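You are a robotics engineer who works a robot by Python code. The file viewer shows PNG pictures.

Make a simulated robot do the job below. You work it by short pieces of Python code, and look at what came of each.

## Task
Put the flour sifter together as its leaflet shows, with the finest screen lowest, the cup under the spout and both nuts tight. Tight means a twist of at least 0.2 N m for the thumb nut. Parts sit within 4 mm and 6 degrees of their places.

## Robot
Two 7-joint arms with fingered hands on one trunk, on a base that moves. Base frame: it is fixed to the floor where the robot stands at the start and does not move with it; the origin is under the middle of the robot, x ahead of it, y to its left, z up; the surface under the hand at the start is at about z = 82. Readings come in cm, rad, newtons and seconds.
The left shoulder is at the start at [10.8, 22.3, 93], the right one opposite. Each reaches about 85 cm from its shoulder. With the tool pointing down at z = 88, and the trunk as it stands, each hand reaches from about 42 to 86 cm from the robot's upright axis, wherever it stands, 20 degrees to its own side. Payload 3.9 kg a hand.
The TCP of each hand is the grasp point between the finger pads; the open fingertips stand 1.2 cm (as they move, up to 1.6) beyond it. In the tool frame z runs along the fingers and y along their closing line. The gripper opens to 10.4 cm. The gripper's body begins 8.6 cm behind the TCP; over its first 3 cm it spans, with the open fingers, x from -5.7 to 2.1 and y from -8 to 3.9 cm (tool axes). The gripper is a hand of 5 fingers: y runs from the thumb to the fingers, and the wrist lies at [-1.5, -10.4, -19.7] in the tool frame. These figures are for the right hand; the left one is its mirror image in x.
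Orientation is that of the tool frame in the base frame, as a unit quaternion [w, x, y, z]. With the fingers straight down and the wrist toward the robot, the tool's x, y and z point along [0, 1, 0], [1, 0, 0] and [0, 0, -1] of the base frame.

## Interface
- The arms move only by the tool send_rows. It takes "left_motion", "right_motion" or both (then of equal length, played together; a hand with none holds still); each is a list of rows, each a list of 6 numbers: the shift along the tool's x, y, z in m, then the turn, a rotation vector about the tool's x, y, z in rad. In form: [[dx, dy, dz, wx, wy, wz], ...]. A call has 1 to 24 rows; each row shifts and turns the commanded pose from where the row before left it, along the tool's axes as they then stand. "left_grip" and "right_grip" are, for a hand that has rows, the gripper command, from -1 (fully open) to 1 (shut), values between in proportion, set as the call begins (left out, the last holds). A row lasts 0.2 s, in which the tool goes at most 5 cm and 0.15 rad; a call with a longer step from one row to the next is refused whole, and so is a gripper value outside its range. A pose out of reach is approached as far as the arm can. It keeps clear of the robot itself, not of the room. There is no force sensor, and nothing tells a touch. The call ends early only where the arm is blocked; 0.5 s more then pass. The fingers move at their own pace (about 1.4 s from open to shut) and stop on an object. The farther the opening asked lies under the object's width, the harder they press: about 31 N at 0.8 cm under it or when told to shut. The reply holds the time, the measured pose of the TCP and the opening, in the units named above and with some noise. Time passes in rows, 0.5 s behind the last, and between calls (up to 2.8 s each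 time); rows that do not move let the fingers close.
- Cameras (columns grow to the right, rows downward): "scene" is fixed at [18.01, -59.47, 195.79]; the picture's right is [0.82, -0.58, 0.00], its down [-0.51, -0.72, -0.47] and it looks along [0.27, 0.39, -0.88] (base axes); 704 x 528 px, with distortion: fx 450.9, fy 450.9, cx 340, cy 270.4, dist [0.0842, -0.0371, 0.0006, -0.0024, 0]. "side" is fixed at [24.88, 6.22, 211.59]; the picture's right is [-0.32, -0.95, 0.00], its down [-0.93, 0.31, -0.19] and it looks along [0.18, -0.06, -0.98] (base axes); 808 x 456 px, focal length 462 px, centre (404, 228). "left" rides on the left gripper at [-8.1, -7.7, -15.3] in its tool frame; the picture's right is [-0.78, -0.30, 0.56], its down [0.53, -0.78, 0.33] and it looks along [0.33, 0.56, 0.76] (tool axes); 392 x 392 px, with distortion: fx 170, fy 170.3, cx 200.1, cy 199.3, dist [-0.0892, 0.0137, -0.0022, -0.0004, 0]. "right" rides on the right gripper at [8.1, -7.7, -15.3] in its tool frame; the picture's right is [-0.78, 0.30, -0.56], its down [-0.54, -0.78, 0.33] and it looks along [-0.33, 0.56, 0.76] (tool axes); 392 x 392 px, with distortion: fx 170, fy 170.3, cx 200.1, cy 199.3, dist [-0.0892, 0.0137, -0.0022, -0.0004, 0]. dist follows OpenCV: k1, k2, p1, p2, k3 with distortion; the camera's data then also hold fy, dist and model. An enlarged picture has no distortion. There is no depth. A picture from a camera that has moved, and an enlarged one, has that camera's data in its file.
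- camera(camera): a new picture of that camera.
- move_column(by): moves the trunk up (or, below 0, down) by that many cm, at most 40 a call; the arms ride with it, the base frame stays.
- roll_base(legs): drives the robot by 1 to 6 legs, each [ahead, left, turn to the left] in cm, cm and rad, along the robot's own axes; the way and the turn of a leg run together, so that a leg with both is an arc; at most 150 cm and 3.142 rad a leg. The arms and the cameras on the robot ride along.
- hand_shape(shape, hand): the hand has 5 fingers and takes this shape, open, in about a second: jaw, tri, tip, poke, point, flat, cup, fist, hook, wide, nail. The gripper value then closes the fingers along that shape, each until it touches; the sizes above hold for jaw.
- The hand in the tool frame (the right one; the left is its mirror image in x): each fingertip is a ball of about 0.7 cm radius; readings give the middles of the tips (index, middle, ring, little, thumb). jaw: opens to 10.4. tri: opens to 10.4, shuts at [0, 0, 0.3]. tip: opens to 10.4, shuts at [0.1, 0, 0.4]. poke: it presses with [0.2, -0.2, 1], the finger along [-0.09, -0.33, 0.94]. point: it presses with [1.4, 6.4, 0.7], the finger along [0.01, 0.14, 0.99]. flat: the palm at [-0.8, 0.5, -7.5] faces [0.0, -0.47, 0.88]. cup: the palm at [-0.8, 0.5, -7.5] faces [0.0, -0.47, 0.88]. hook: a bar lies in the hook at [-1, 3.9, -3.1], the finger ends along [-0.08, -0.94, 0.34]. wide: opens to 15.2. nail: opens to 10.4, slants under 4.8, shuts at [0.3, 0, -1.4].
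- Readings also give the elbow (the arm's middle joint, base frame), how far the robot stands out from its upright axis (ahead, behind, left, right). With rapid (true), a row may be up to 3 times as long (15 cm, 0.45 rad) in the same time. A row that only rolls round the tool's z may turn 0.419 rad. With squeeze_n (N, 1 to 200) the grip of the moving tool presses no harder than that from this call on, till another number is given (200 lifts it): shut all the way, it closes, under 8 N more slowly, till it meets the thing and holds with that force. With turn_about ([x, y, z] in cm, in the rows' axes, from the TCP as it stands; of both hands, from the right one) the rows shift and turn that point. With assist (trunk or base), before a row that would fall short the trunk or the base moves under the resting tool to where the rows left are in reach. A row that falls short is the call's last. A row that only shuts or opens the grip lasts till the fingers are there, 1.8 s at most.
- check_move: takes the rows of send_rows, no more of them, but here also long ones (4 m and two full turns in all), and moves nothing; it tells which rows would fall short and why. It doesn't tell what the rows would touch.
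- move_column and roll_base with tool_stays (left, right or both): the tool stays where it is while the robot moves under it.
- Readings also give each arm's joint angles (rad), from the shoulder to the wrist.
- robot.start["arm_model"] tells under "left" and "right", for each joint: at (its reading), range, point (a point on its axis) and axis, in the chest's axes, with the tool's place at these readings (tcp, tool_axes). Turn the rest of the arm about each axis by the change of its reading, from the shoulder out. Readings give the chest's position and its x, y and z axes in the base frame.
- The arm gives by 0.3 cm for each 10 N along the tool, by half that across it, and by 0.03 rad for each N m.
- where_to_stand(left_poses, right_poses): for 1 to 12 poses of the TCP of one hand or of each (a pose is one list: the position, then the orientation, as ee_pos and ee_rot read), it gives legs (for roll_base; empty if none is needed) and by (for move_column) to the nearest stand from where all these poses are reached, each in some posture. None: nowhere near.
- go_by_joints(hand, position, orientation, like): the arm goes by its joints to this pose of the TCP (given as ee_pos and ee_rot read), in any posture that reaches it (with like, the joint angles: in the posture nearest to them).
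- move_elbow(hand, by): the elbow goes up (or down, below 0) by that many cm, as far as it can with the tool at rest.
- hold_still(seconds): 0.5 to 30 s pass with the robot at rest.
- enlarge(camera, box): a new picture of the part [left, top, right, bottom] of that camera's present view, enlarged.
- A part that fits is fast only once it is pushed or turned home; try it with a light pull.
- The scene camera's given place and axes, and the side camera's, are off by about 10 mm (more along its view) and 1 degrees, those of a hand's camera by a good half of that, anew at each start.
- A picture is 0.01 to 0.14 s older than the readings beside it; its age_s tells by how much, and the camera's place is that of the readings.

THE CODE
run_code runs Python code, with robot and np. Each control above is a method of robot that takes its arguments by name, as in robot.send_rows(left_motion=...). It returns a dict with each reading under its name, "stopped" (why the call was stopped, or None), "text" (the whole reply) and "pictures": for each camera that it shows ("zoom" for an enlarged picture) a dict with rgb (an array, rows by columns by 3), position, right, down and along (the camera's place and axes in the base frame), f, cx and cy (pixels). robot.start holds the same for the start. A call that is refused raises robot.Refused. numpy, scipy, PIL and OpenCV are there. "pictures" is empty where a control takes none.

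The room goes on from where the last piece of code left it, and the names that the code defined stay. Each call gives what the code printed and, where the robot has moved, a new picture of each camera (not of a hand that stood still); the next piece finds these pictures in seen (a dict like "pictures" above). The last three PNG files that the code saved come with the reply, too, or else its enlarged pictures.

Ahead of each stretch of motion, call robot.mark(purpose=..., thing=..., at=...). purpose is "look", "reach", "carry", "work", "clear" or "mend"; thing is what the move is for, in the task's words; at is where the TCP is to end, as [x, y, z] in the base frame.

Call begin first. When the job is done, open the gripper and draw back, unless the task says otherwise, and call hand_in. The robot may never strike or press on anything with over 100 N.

Request:
begin()

```text
The code runs in /workdir/runs/start0.
time: 0.0
left_ee_pos: [46.8, 24.9, 112.77]
left_ee_rot: [-0.001, 0.707, 0.707, -0.001]
left_width: 10.39
left_shape: jaw
left_fingertips: [[-0.58, 5.81, 0.34], [1.11, 5.91, 0.44], [2.75, 5.99, -0.04], [4.29, 5.73, -1.92], [-0.03, -5.9, 0.14]]
left_joint angles: [2.688, 0.805, -1.211, 1.574, 1.662, -2.014, 0.805]
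left_elbow: [27.25, 44.48, 110.06]
right_ee_pos: [59.41, -9.91, 107.95]
right_ee_rot: [0.0, 0.707, 0.707, -0.001]
right_width: 10.35
right_shape: jaw
right_fingertips: [[0.61, 5.7, 0.27], [-1.18, 5.89, 0.44], [-2.9, 5.86, 0.04], [-4.41, 5.74, -1.97], [0.04, -5.86, 0.25]]
right_joint angles: [2.398, 0.354, -1.103, 1.302, -1.85, 1.911, -2.281]
right_elbow: [37.98, -31.82, 108.06]
trunk travel left (down, up): [-7.5, 31.6]
robot x, y, heading: [0.59, -0.03, -0.001]
stands out: [67.0, 45.2, 52.3, 39.8]
chest position: [7.28, 0.05, 94.28]
chest axes: [[0.9374, -0.0003, -0.3483], [0.0, 1.0, -0.0008], [0.3483, 0.0008, 0.9374]]
at 0 s; pictures: scene, right, left, side
```

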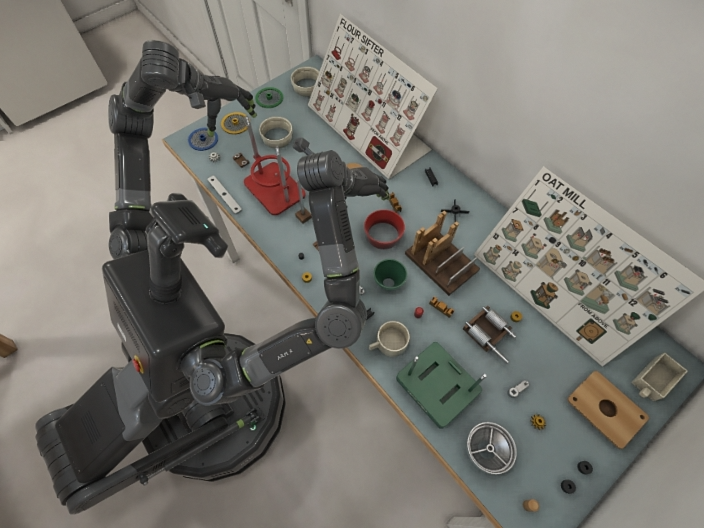

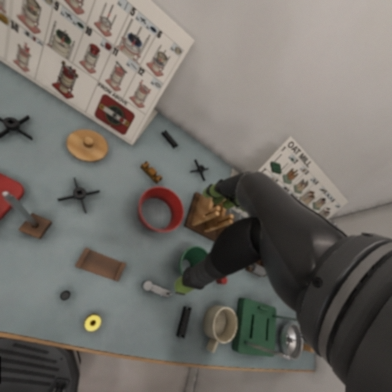

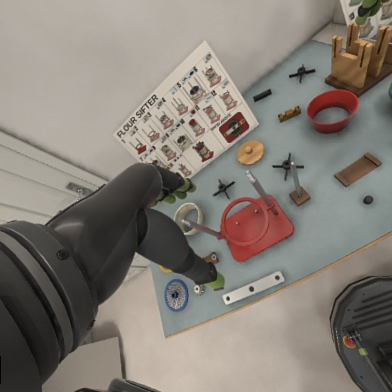

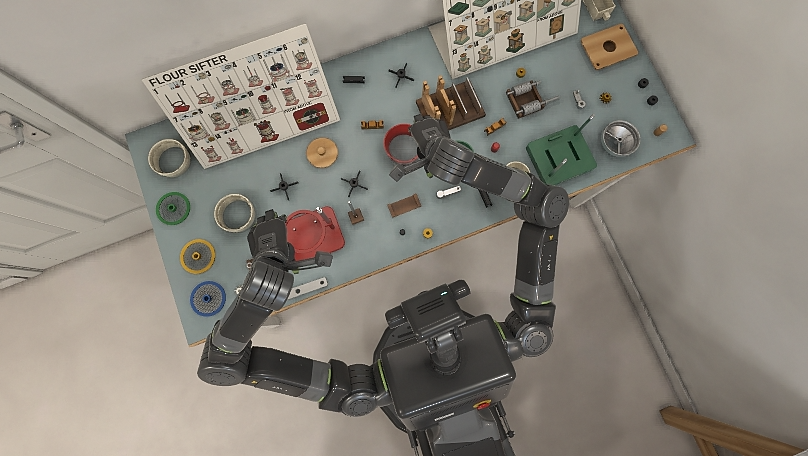

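```python
from PIL import Image
import cv2
r=robot.enlarge(camera="side",box=[135,20,345,175]); Image.fromarray(r['pictures']['zoom']['rgb']).save('a.png'); print(r['text']); print(r['pictures']['zoom']['rgb'].shape)
r=robot.enlarge(camera="scene",box=[300,5,445,185]); Image.fromarray(r['pictures']['zoom']['rgb']).save('b.png')
print(robot.start.keys()); print(robot.start['arm_model'])
```

```text
2.94 times; it has an f, cx and cy of its own
(456, 808, 3)
dict_keys(['stopped', 'text', 'time', 'left_ee_pos', 'left_ee_rot', 'left_width', 'left_shape', 'left_fingertips', 'left_joint angles', 'left_elbow', 'right_ee_pos', 'right_ee_rot', 'right_width', 'right_shape', 'right_fingertips', 'right_joint angles', 'right_elbow', 'trunk travel left (down, up)', 'robot x, y, heading', 'stands out', 'chest position', 'chest axes', 'pictures', 'arm_model'])
{'left': {'at': [2.68833, 0.80495, -1.21126, 1.57341, 1.66225, -2.01341, 0.80477], 'range': [[-1.15192, 2.96706], [-0.40143, 2.56563], [-2.56563, 2.56563], [0.03491, 2.51327], [-2.86234, 2.86234], [-2.00713, 2.00713], [-3.00197, 3.00197]], 'point': [[3.68, 15.28, 0.0], [3.68, 22.23, 0.0], [6.64, 29.31, 6.14], [13.51, 44.53, 21.99], [13.88, 39.67, 30.58], [13.38, 26.28, 46.18], [18.02, 26.28, 43.22]], 'axis': [[0.0003, -1.0, -0.0008], [-0.9005, -0.0006, 0.4349], [-0.3013, -0.7204, -0.6247], [0.9533, -0.2435, -0.179], [0.0239, 0.6513, -0.7585], [-0.387, -0.6935, -0.6077], [-0.8432, -0.0006, 0.5376]], 'slides': [False, False, False, False, False, False, False], 'tcp': [30.07, 24.79, 31.35], 'tool_axes': [[-0.0007, 1.0, 0.0], [0.9368, 0.0006, 0.3499], [0.3499, 0.0002, -0.9368]]}, 'right': {'at': [2.39861, 0.35378, -1.1034, 1.30114, -1.84918, 1.91114, -2.2808], 'range': [[-1.15192, 2.96706], [-0.40143, 2.56563], [-2.56563, 2.56563], [0.03491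, 2.51327], [-2.86234, 2.86234], [-2.00713, 2.00713], [-3.00197, 3.00197]], 'point': [[3.69, -15.43, -0.02], [3.69, -22.38, -0.03], [9.91, -25.79, 6.78], [24.17, -32.06, 23.72], [25.92, -26.26, 31.53], [26.92, -11.57, 45.88], [31.56, -11.57, 42.93]], 'axis': [[0.0003, -1.0, -0.0008], [0.7386, 0.0007, -0.6742], [0.6326, -0.3467, 0.6926], [-0.7644, -0.4233, 0.4863], [0.0484, 0.7144, 0.698], [-0.4081, 0.652, -0.639], [0.8432, 0.0008, -0.5376]], 'slides': [False, False, False, False, False, False, False], 'tcp': [43.6, -10.05, 31.06], 'tool_axes': [[-0.0005, 1.0, 0.0007], [0.9368, 0.0002, 0.3499], [0.3499, 0.0009, -0.9368]]}}
at 0 s; pictures: a.png, b.png
```

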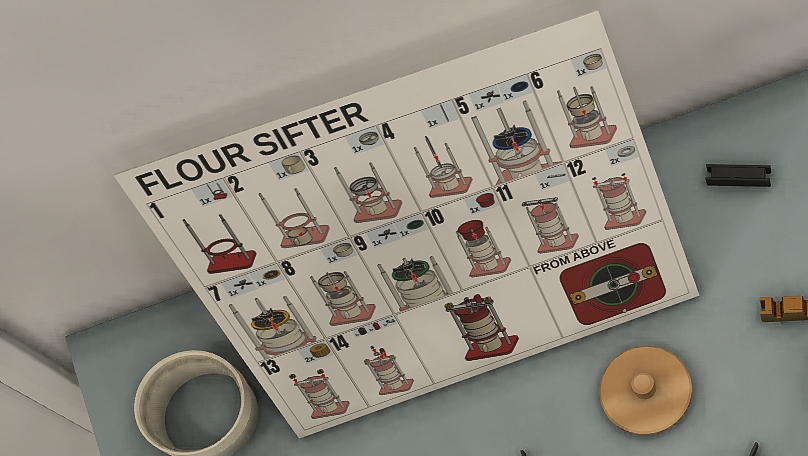

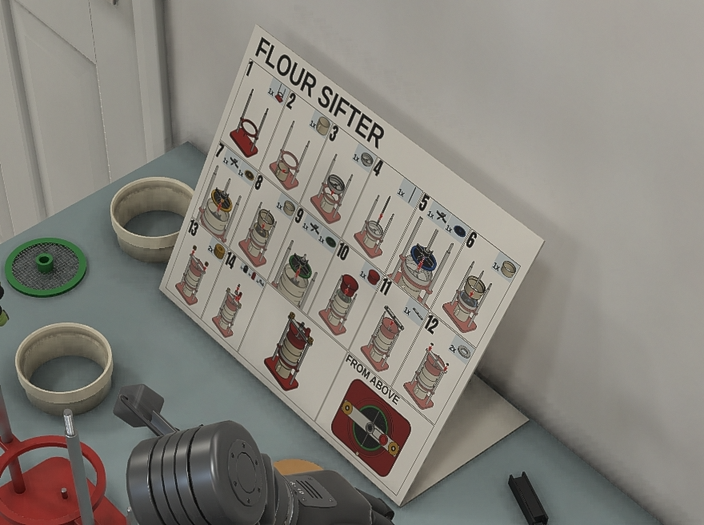

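```python
def zoom(cam,box,name=None,up=1):
    r=robot.enlarge(camera=cam,box=[int(b) for b in box]); p=r['pictures']['zoom']
    if name:
        im=Image.fromarray(p['rgb'])
        if up!=1: im=im.resize((int(im.width*up),int(im.height*up)),Image.LANCZOS)
        im.save(name)
    return p
zoom('side',[150,55,250,120],'a.png',1.8)
zoom('side',[230,30,330,95],'b.png',1.8)
zoom('side',[175,100,285,170],'c.png',1.8)
```

```text
at 0 s; pictures: a.png, b.png, c.png
```

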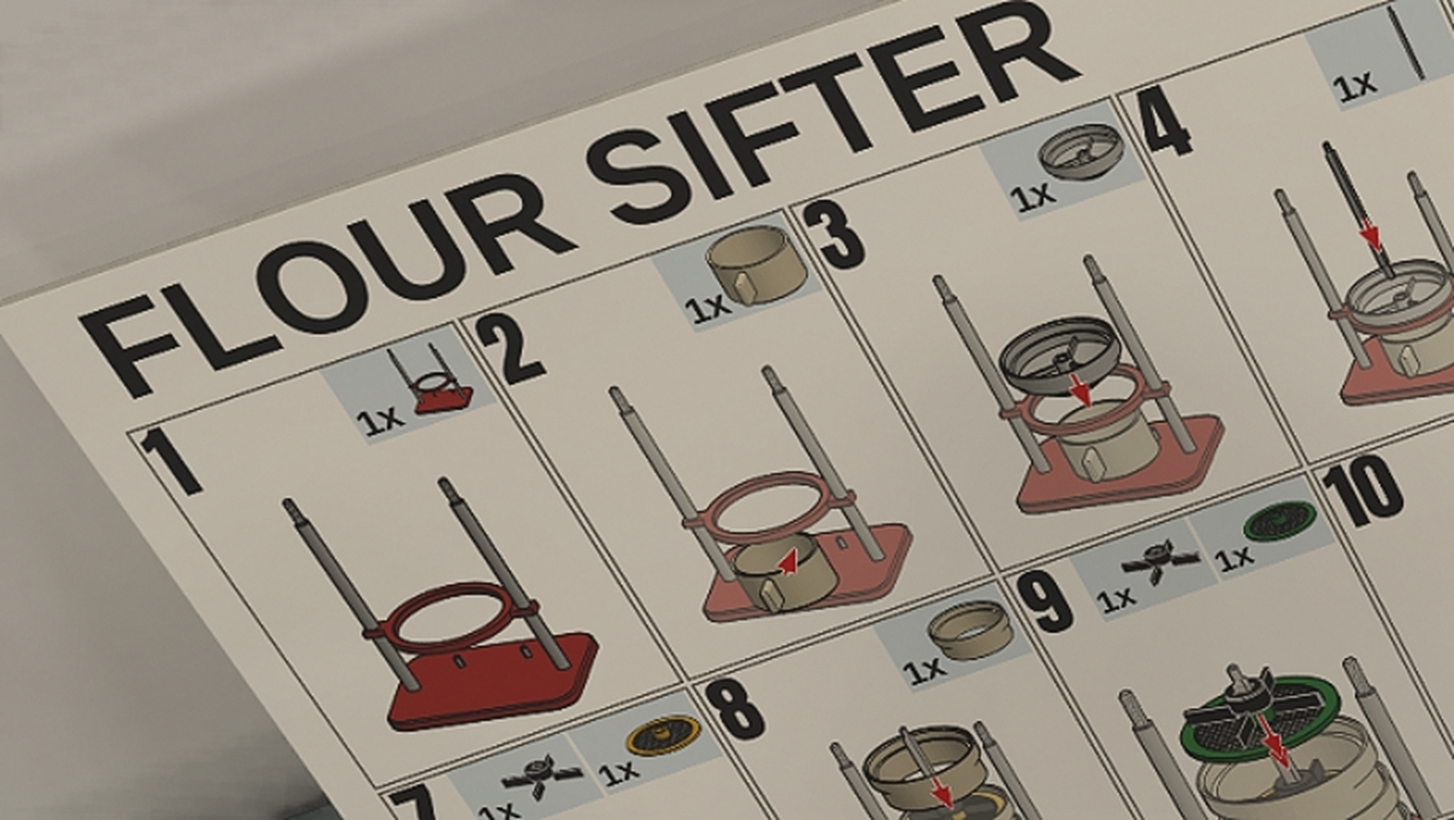

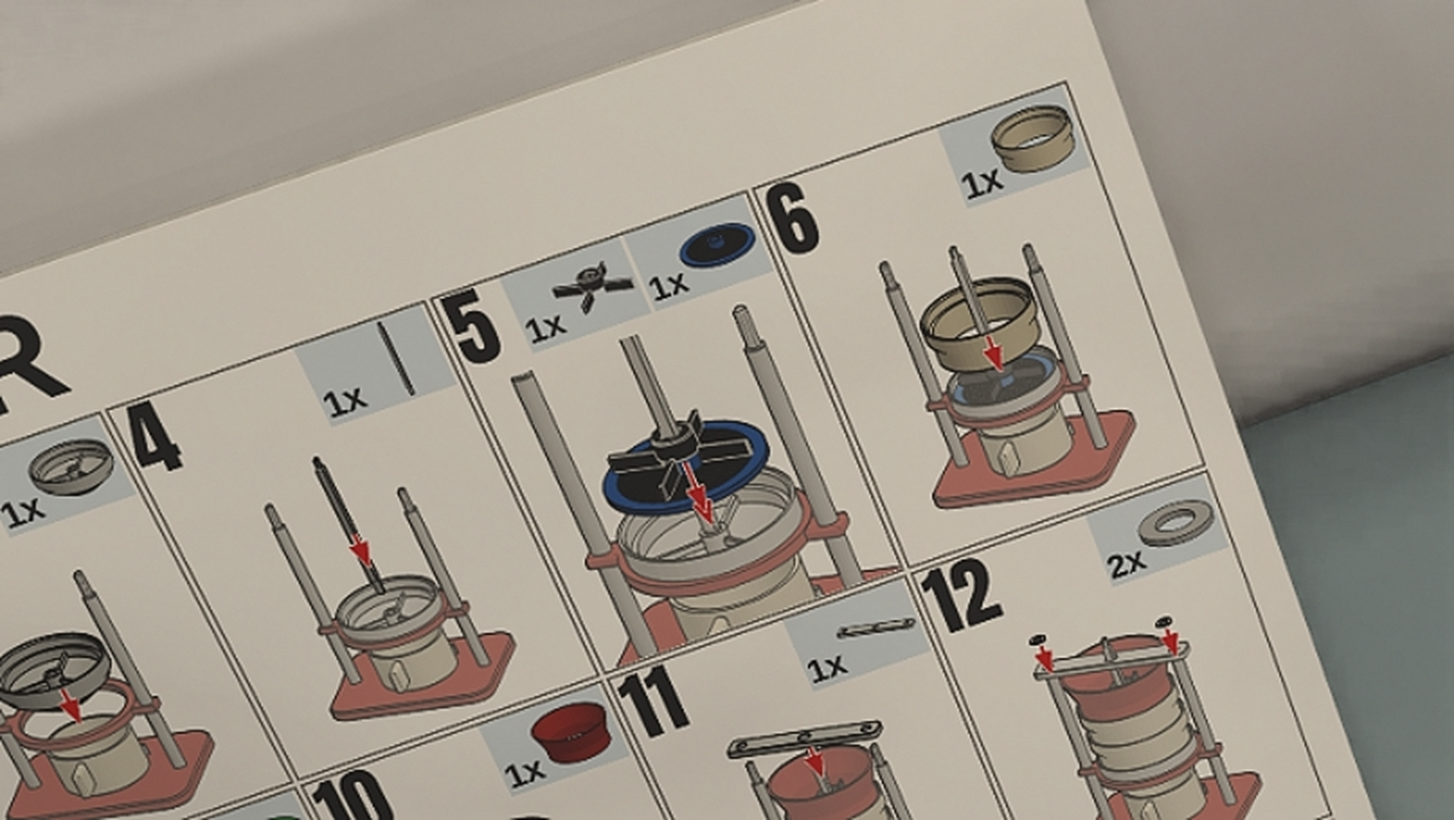

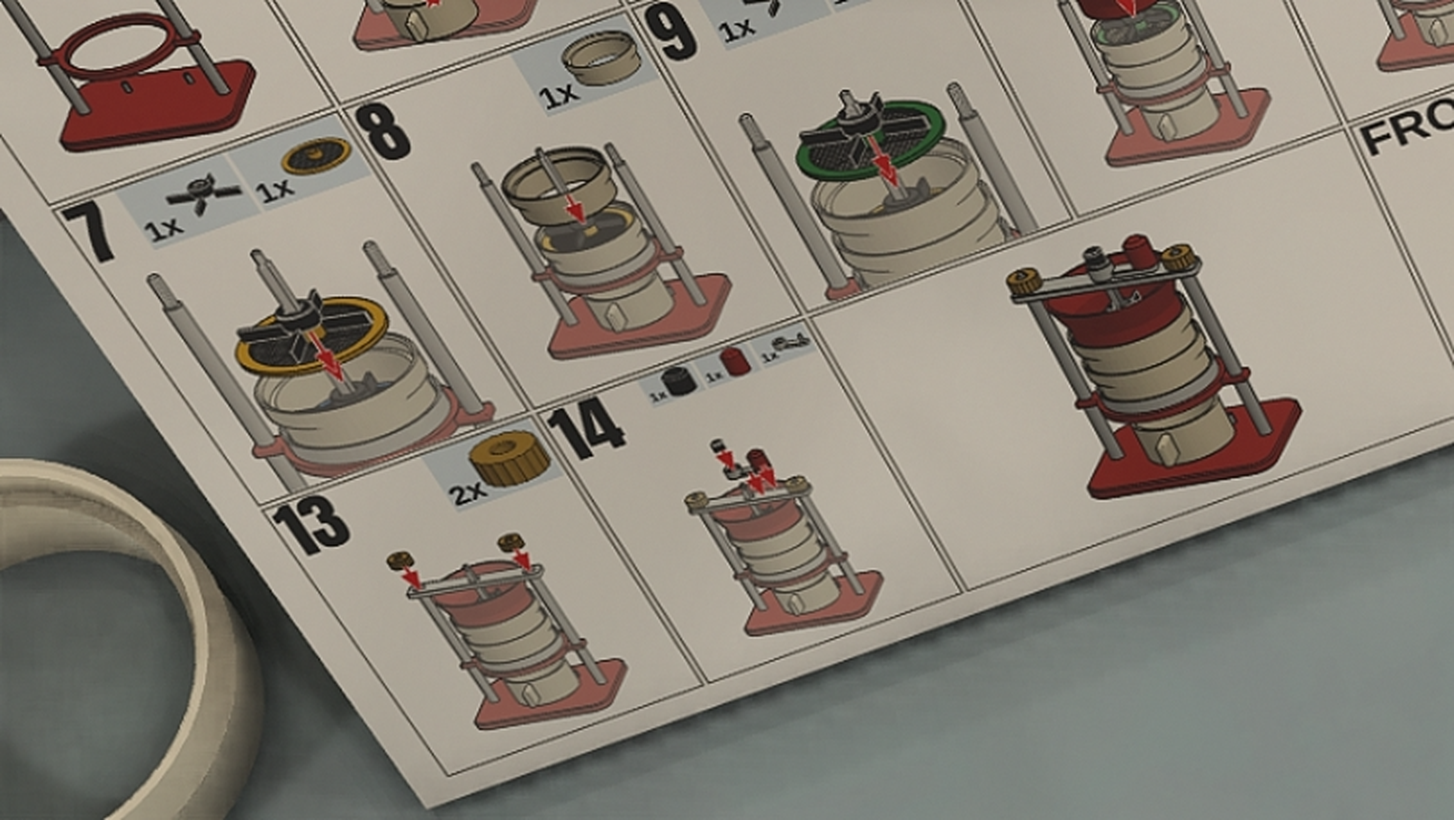

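```python
zoom('side',[255,70,345,140],'a.png',2)
zoom('side',[210,118,280,160],'b.png',2)
zoom('scene',[335,95,420,175],'c.png',2)
```

```text
at 0 s; pictures: a.png, b.png, c.png
```

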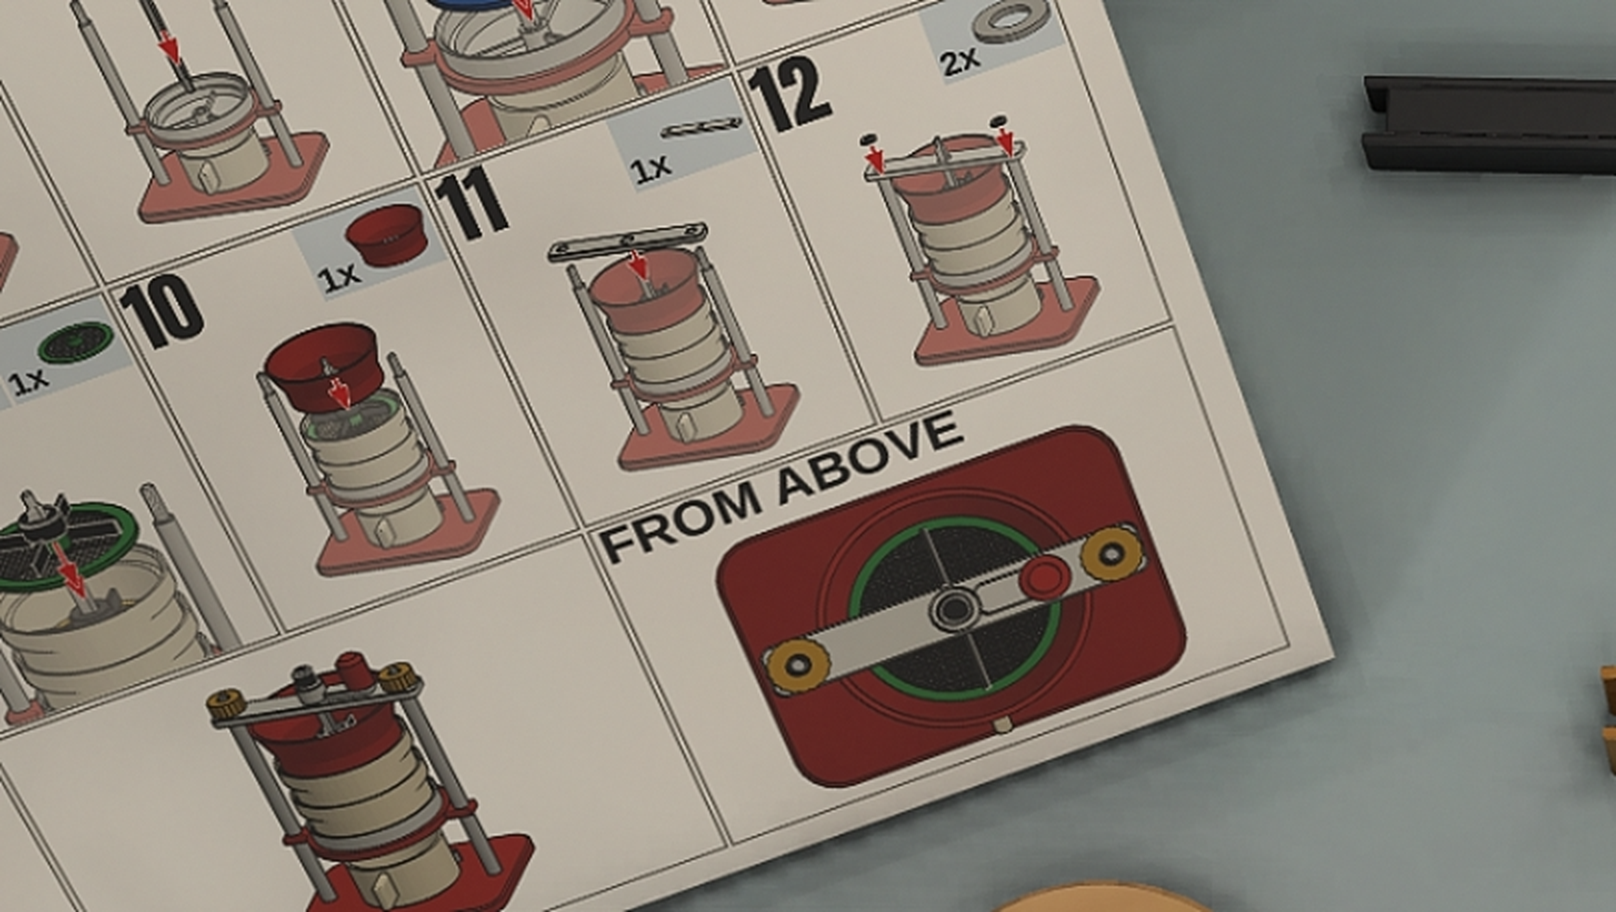

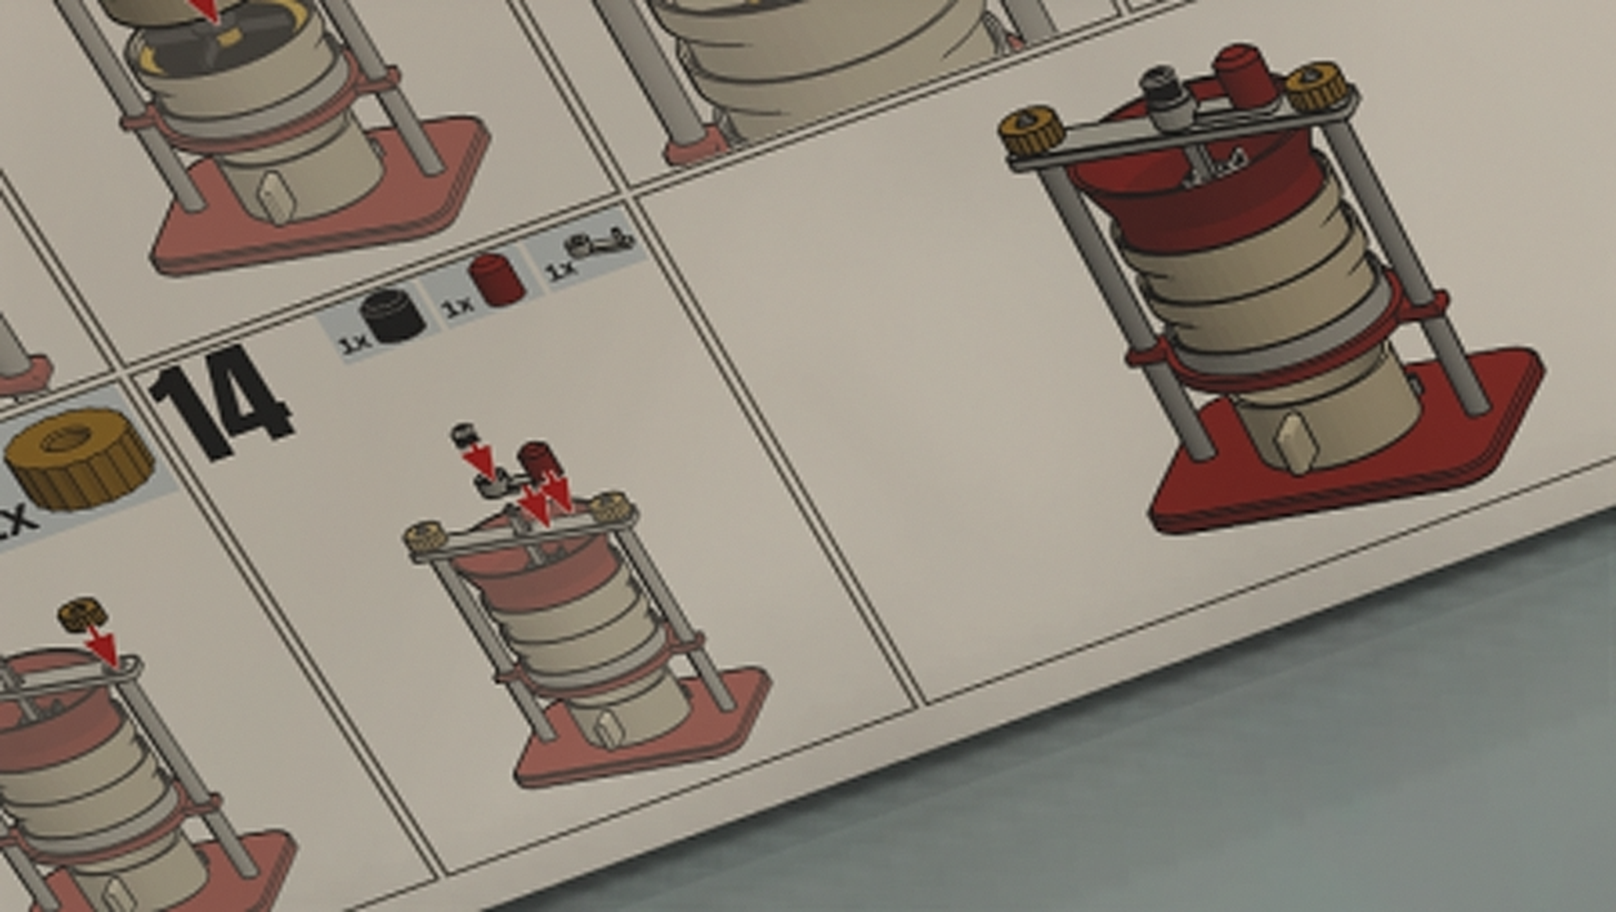

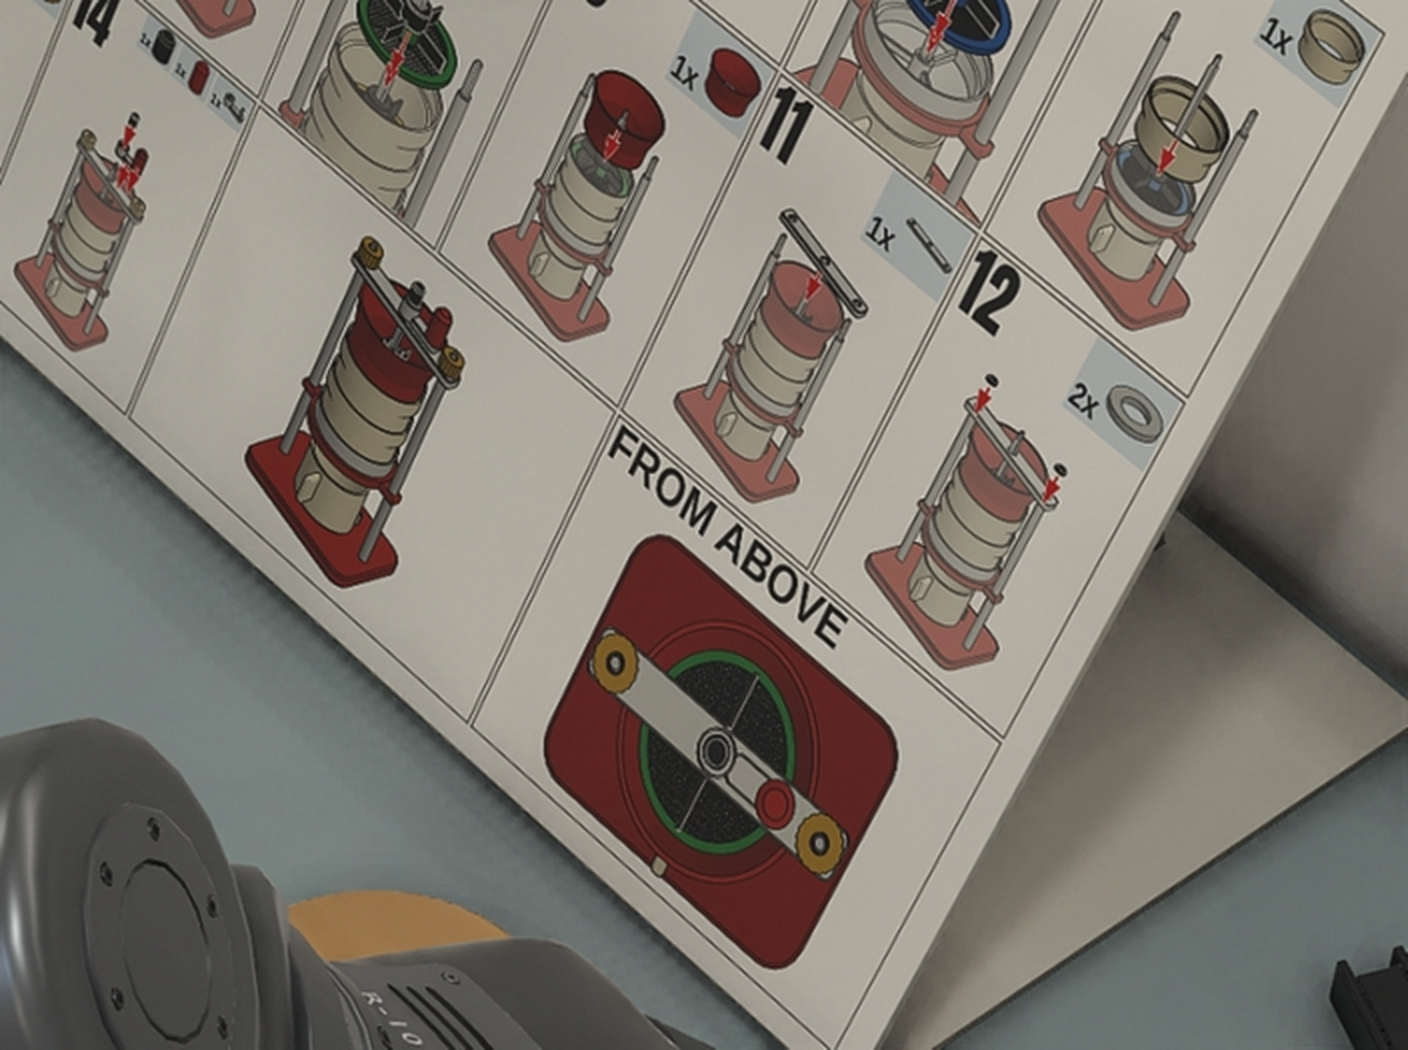

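```python
zoom('side',[130,150,350,340],'a.png',2)
zoom('side',[300,60,540,250],'b.png',2)
zoom('side',[480,0,710,215],'c.png',2)
```

```text
at 0 s; pictures: a.png, b.png, c.png
```

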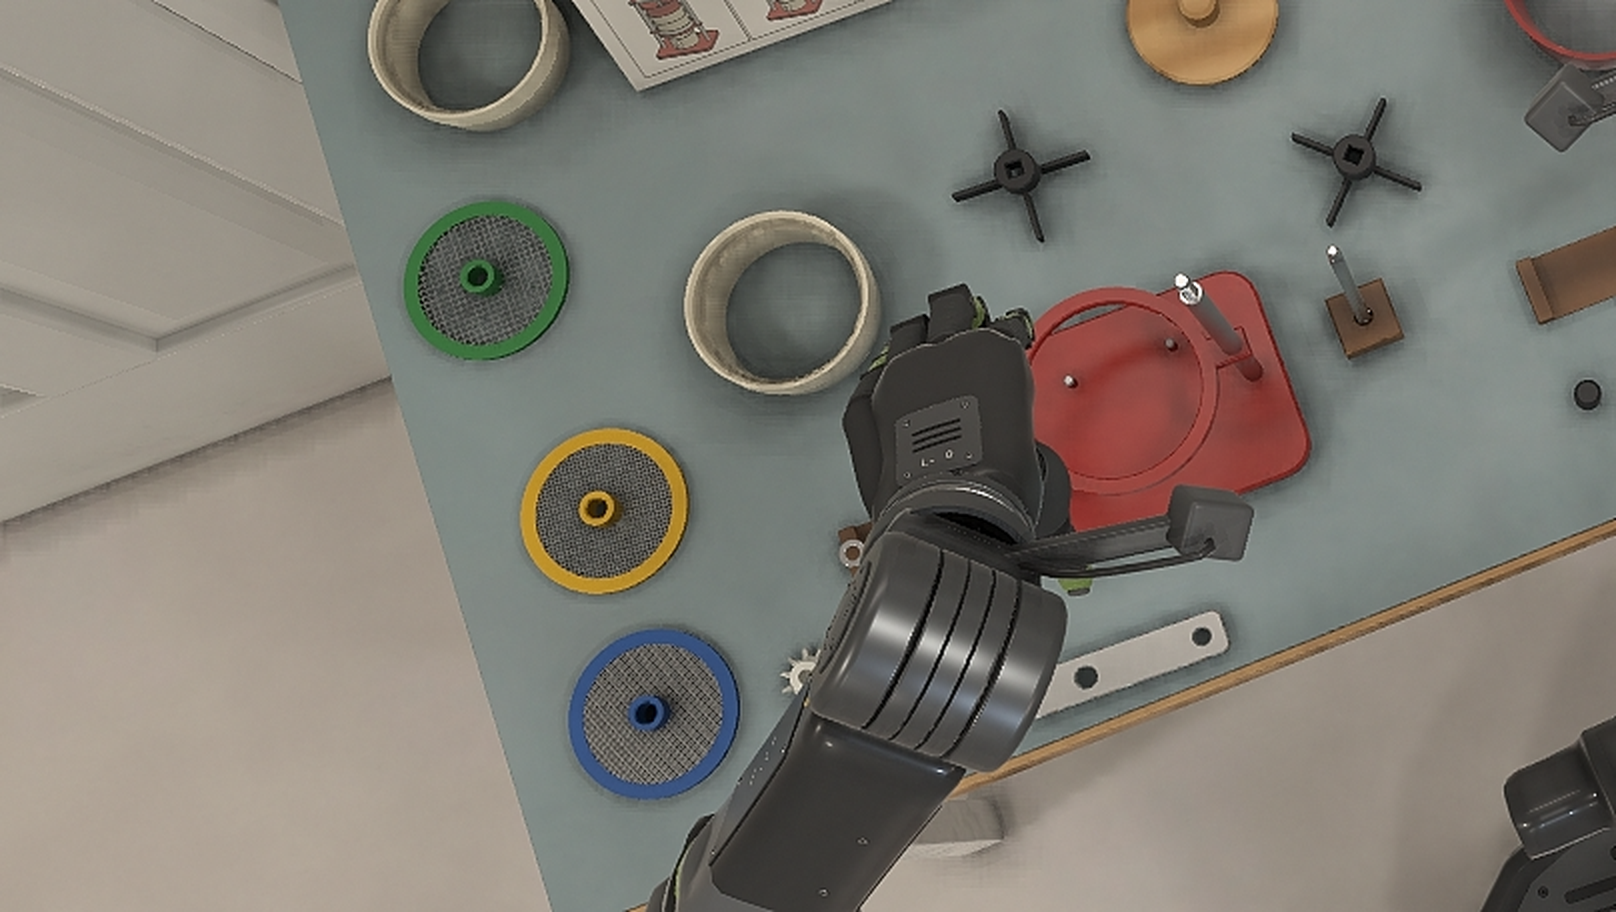

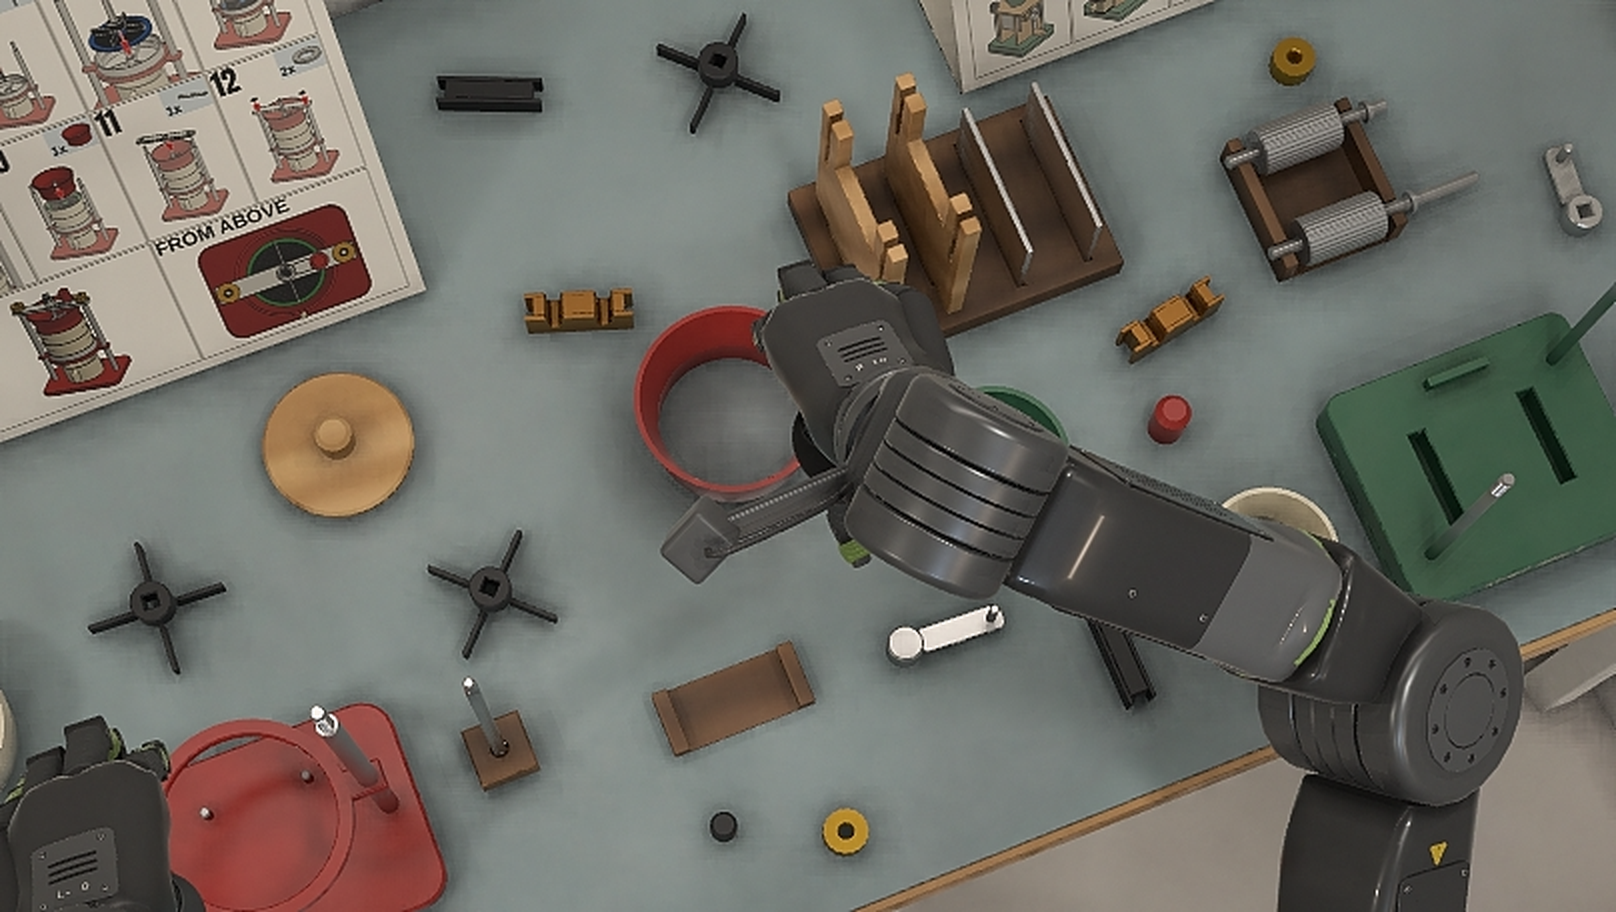

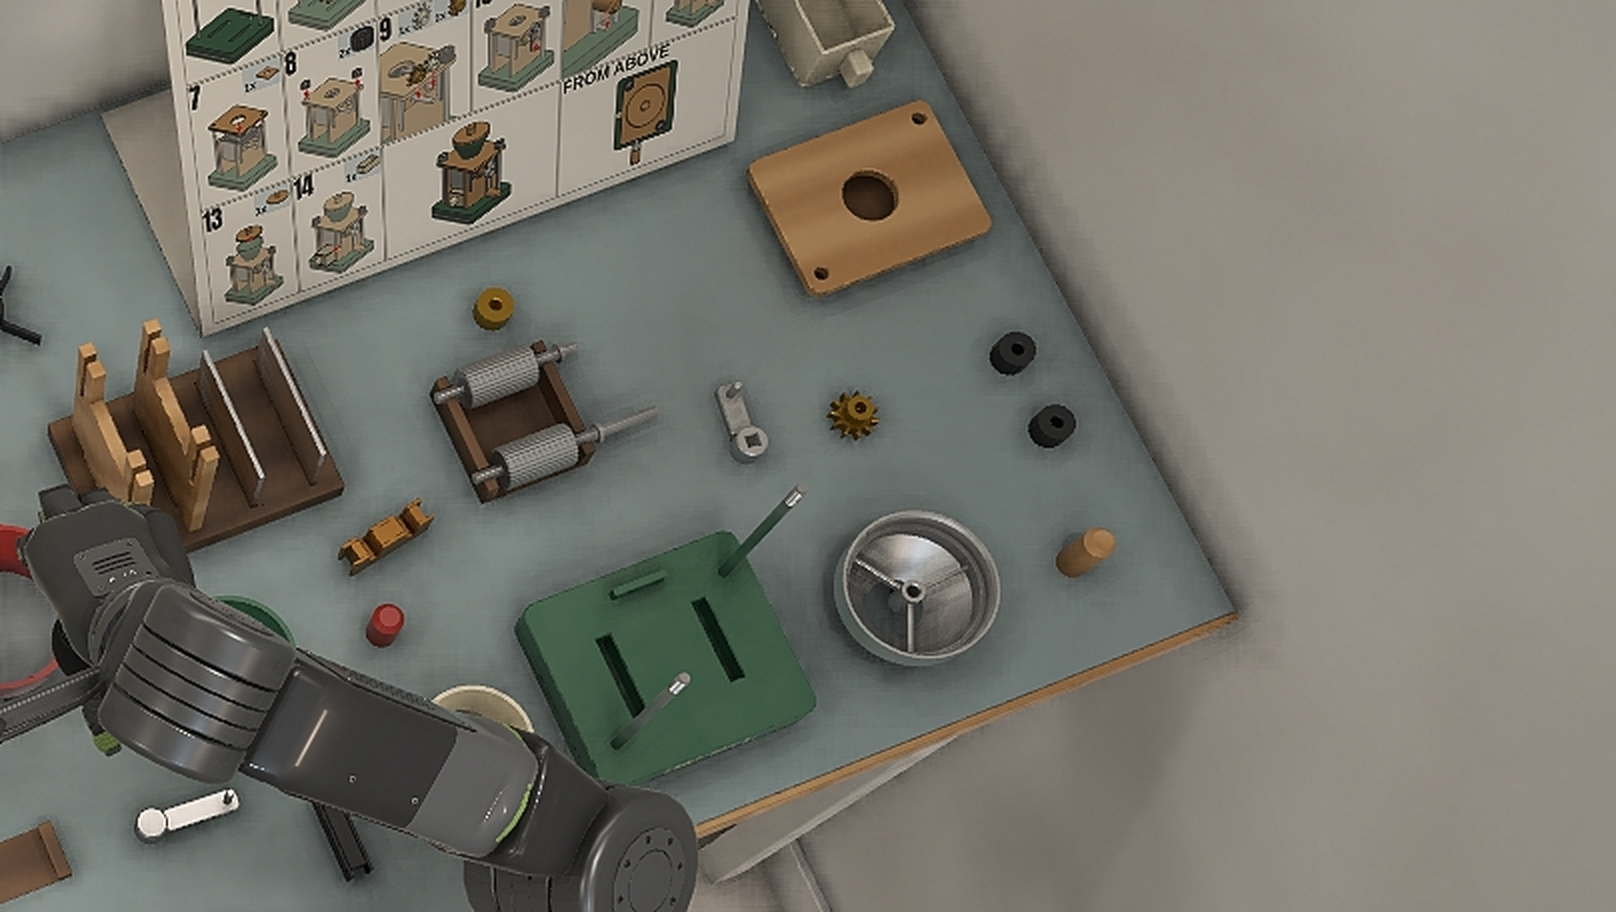

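```python
zoom('scene',[170,70,330,230],'a.png',1.8)
zoom('scene',[270,170,490,370],'b.png',1.8)
zoom('scene',[390,290,660,528],'c.png',1.8)
```

```text
at 0 s; pictures: a.png, b.png, c.png
```

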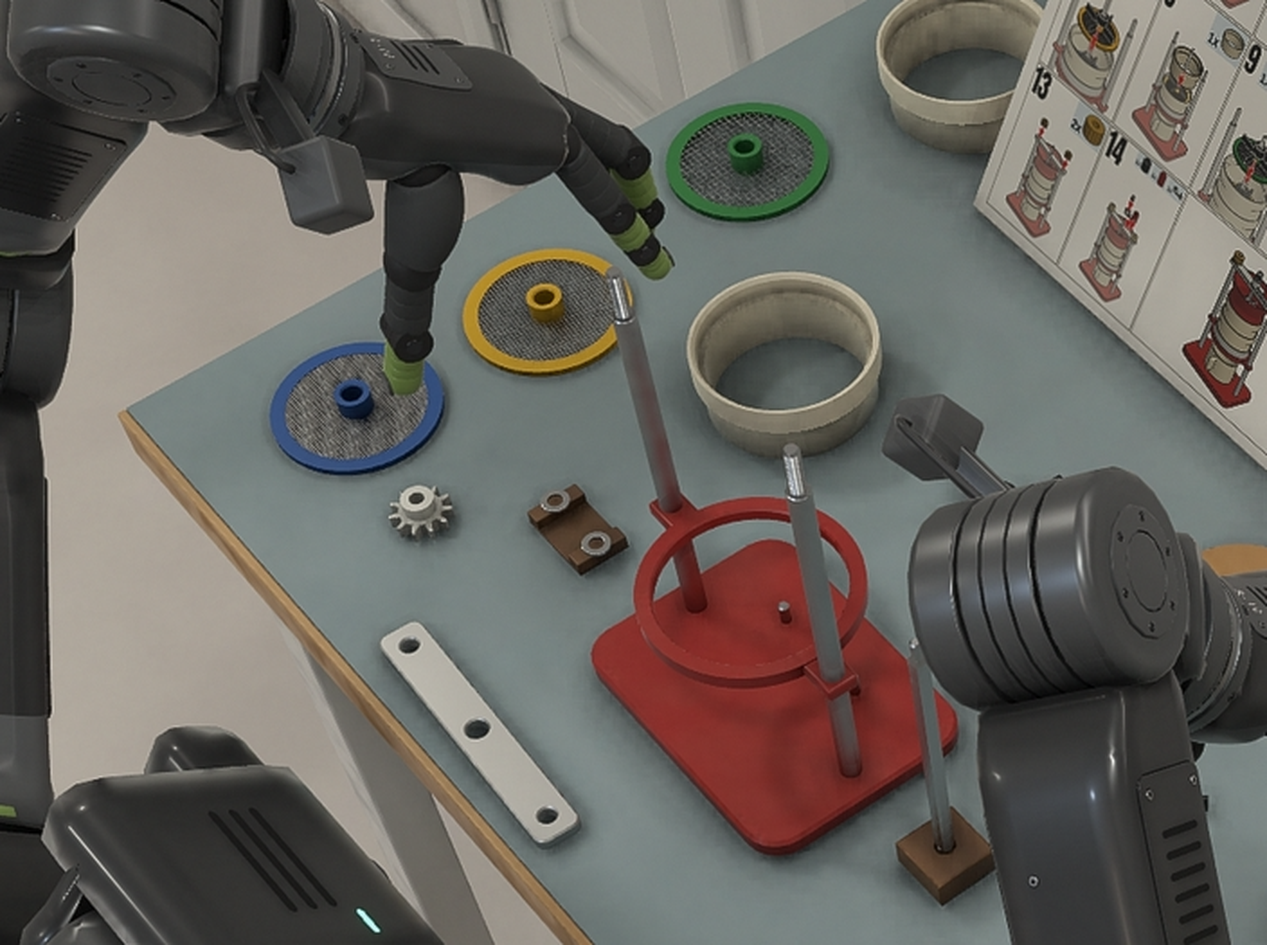

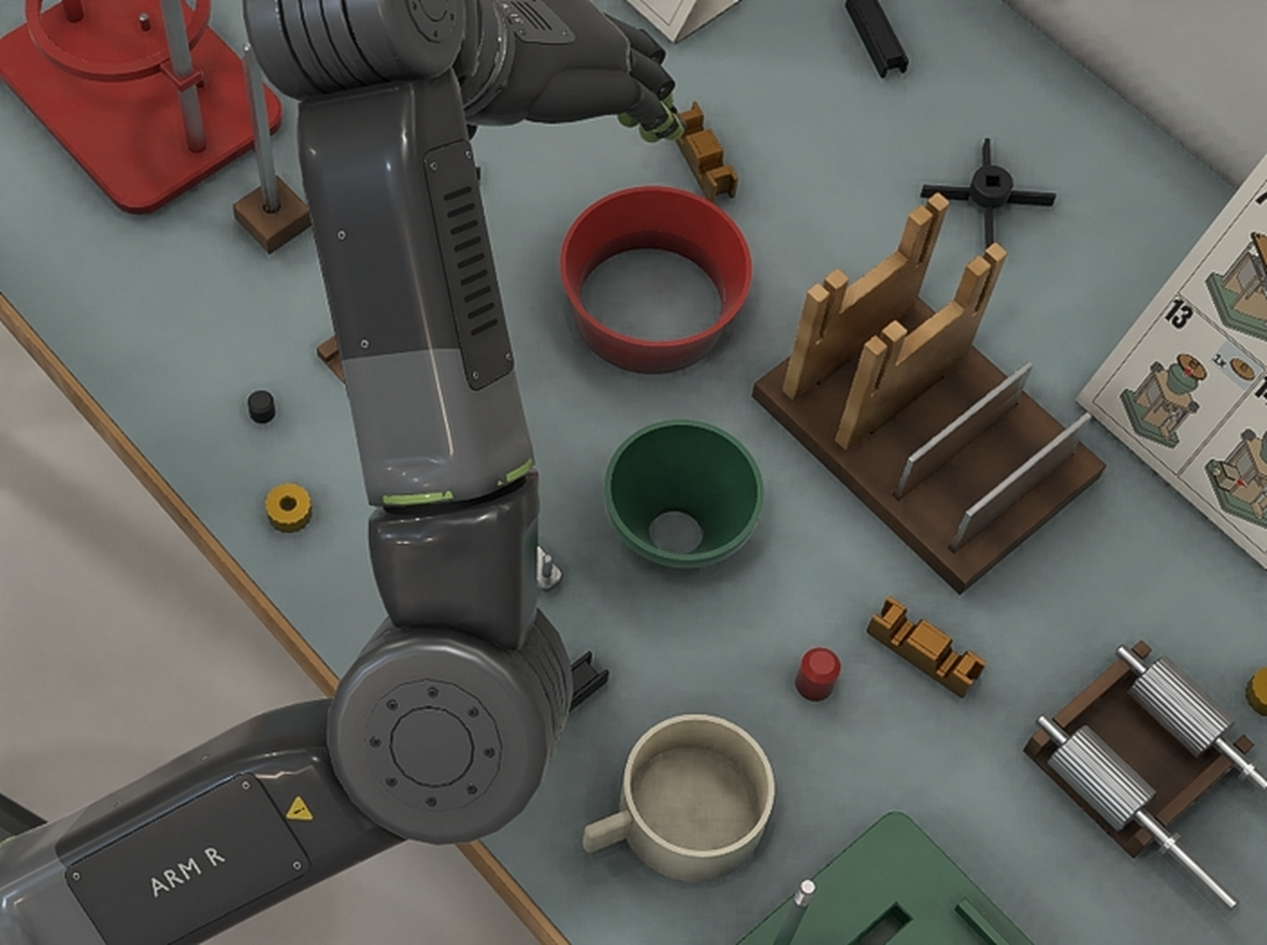

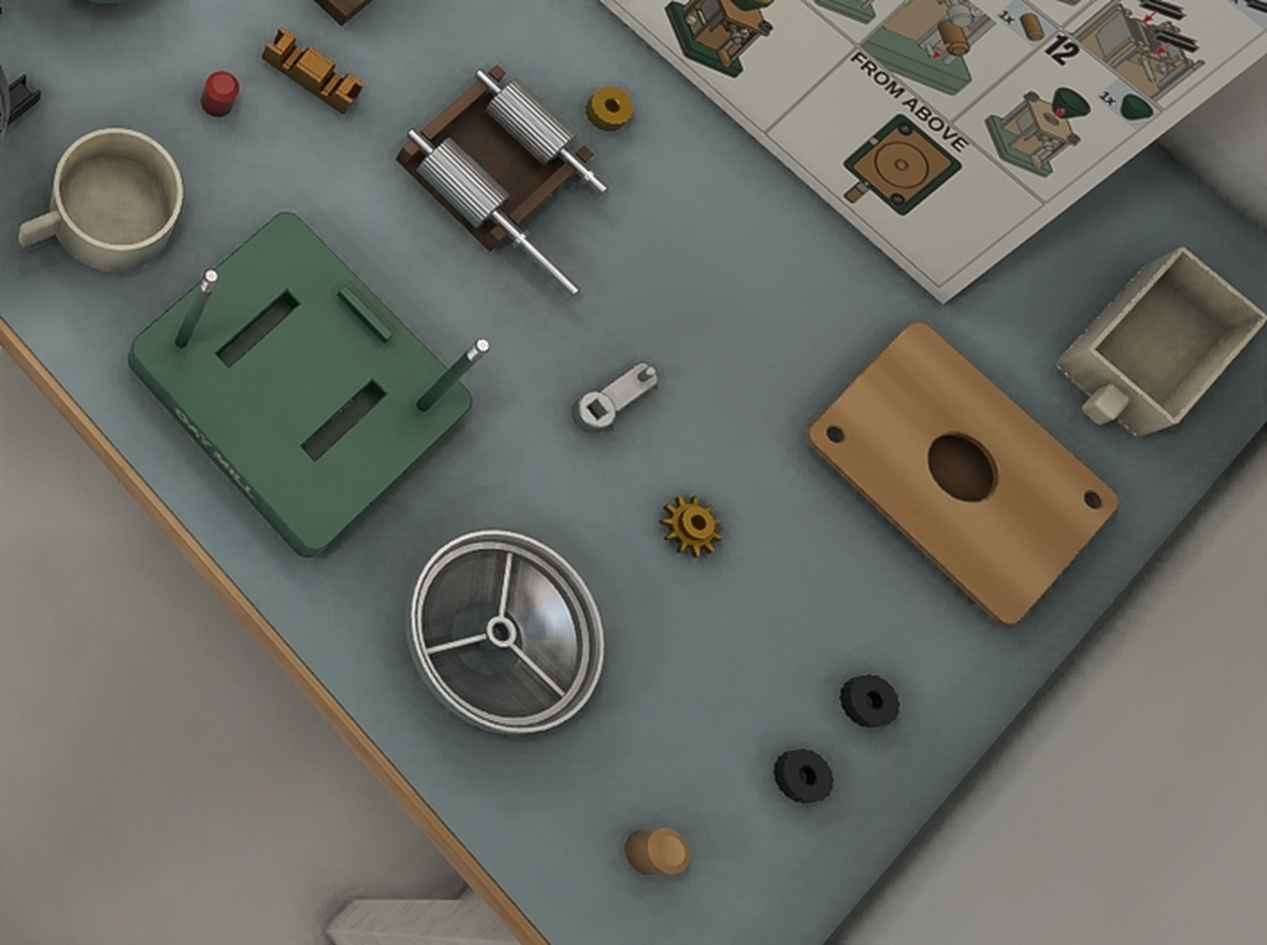

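```python
import time,os
p=zoom('side',[150,185,240,320],'a.png',2)
print({k:v for k,v in p.items() if k!='rgb'})
for c in robot.start['pictures']: print(c,{k:v for k,v in robot.start['pictures'][c].items() if k!='rgb'})
ims=[]
for cx,cy in [(173,208),(198,256),(208,298)]:
    p=zoom('side',[cx-22,cy-22,cx+22,cy+22]); print(p['f'],p['rgb'].shape)
    ims.append(p['rgb'][:,176:632])
Image.fromarray(np.hstack(ims)).save('b.png')
print(os.cpu_count())
```

```text
{'position': array([ 24.88,   6.22, 211.59]), 'right': array([-0.3185, -0.9479,  0.    ]), 'down': array([-0.9302,  0.3125, -0.1924]), 'along': array([ 0.1824, -0.0613, -0.9813]), 'f': 1561.9, 'cx': 1110.0, 'cy': 145.2, 'age_s': 0.091}
scene {'position': array([ 18.01, -59.47, 195.79]), 'right': array([ 0.8179, -0.5753,  0.    ]), 'down': array([-0.5075, -0.7215, -0.4712]), 'along': array([ 0.2711,  0.3854, -0.8821]), 'f': 450.9, 'cx': 340.0, 'cy': 270.4, 'fy': 450.9, 'dist': array([ 0.0842, -0.0371,  0.0006, -0.0024,  0.    ]), 'model': 'radial', 'age_s': 0.079}
right {'position': array([ 51.71,  -1.65, 123.35]), 'right': array([ 0.2971, -0.7758,  0.5567]), 'down': array([-0.7771, -0.5351, -0.331 ]), 'along': array([ 0.5548, -0.3343, -0.762 ]), 'f': 170.0, 'cx': 200.1, 'cy': 199.3, 'fy': 170.3, 'dist': array([-0.0892,  0.0137, -0.0022, -0.0004,  0.    ]), 'model': 'radial', 'age_s': 0.095}
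left {'position': array([ 39.24,  16.86, 128.15]), 'right': array([-0.297 , -0.7764, -0.5558]), 'down': array([-0.7774,  0.5347, -0.3315]), 'along': array([ 0.5546,  0.3337, -0.7624]), 'f': 170.0, 'cx': 200.1, 'cy': 199.3, 'fy': 170.3, 'dist': array([-0.0892,  0.0137, -0.0022, -0.0004,  0.    ]), 'model': 'radial', 'age_s': 0.09}
side {'position': array([ 24.88,   6.22, 211.59]), 'right': array([-0.3185, -0.9479,  0.    ]), 'down': array([-0.9302,  0.3125, -0.1924]), 'along': array([ 0.1824, -0.0613, -0.9813]), 'f': 462.4, 'cx': 404.0, 'cy': 228.0, 'age_s': 0.091}
4792.3 (456, 808, 3)
4792.3 (456, 808, 3)
4792.3 (456, 808, 3)
2
at 0 s; pictures: a.png, b.png
```

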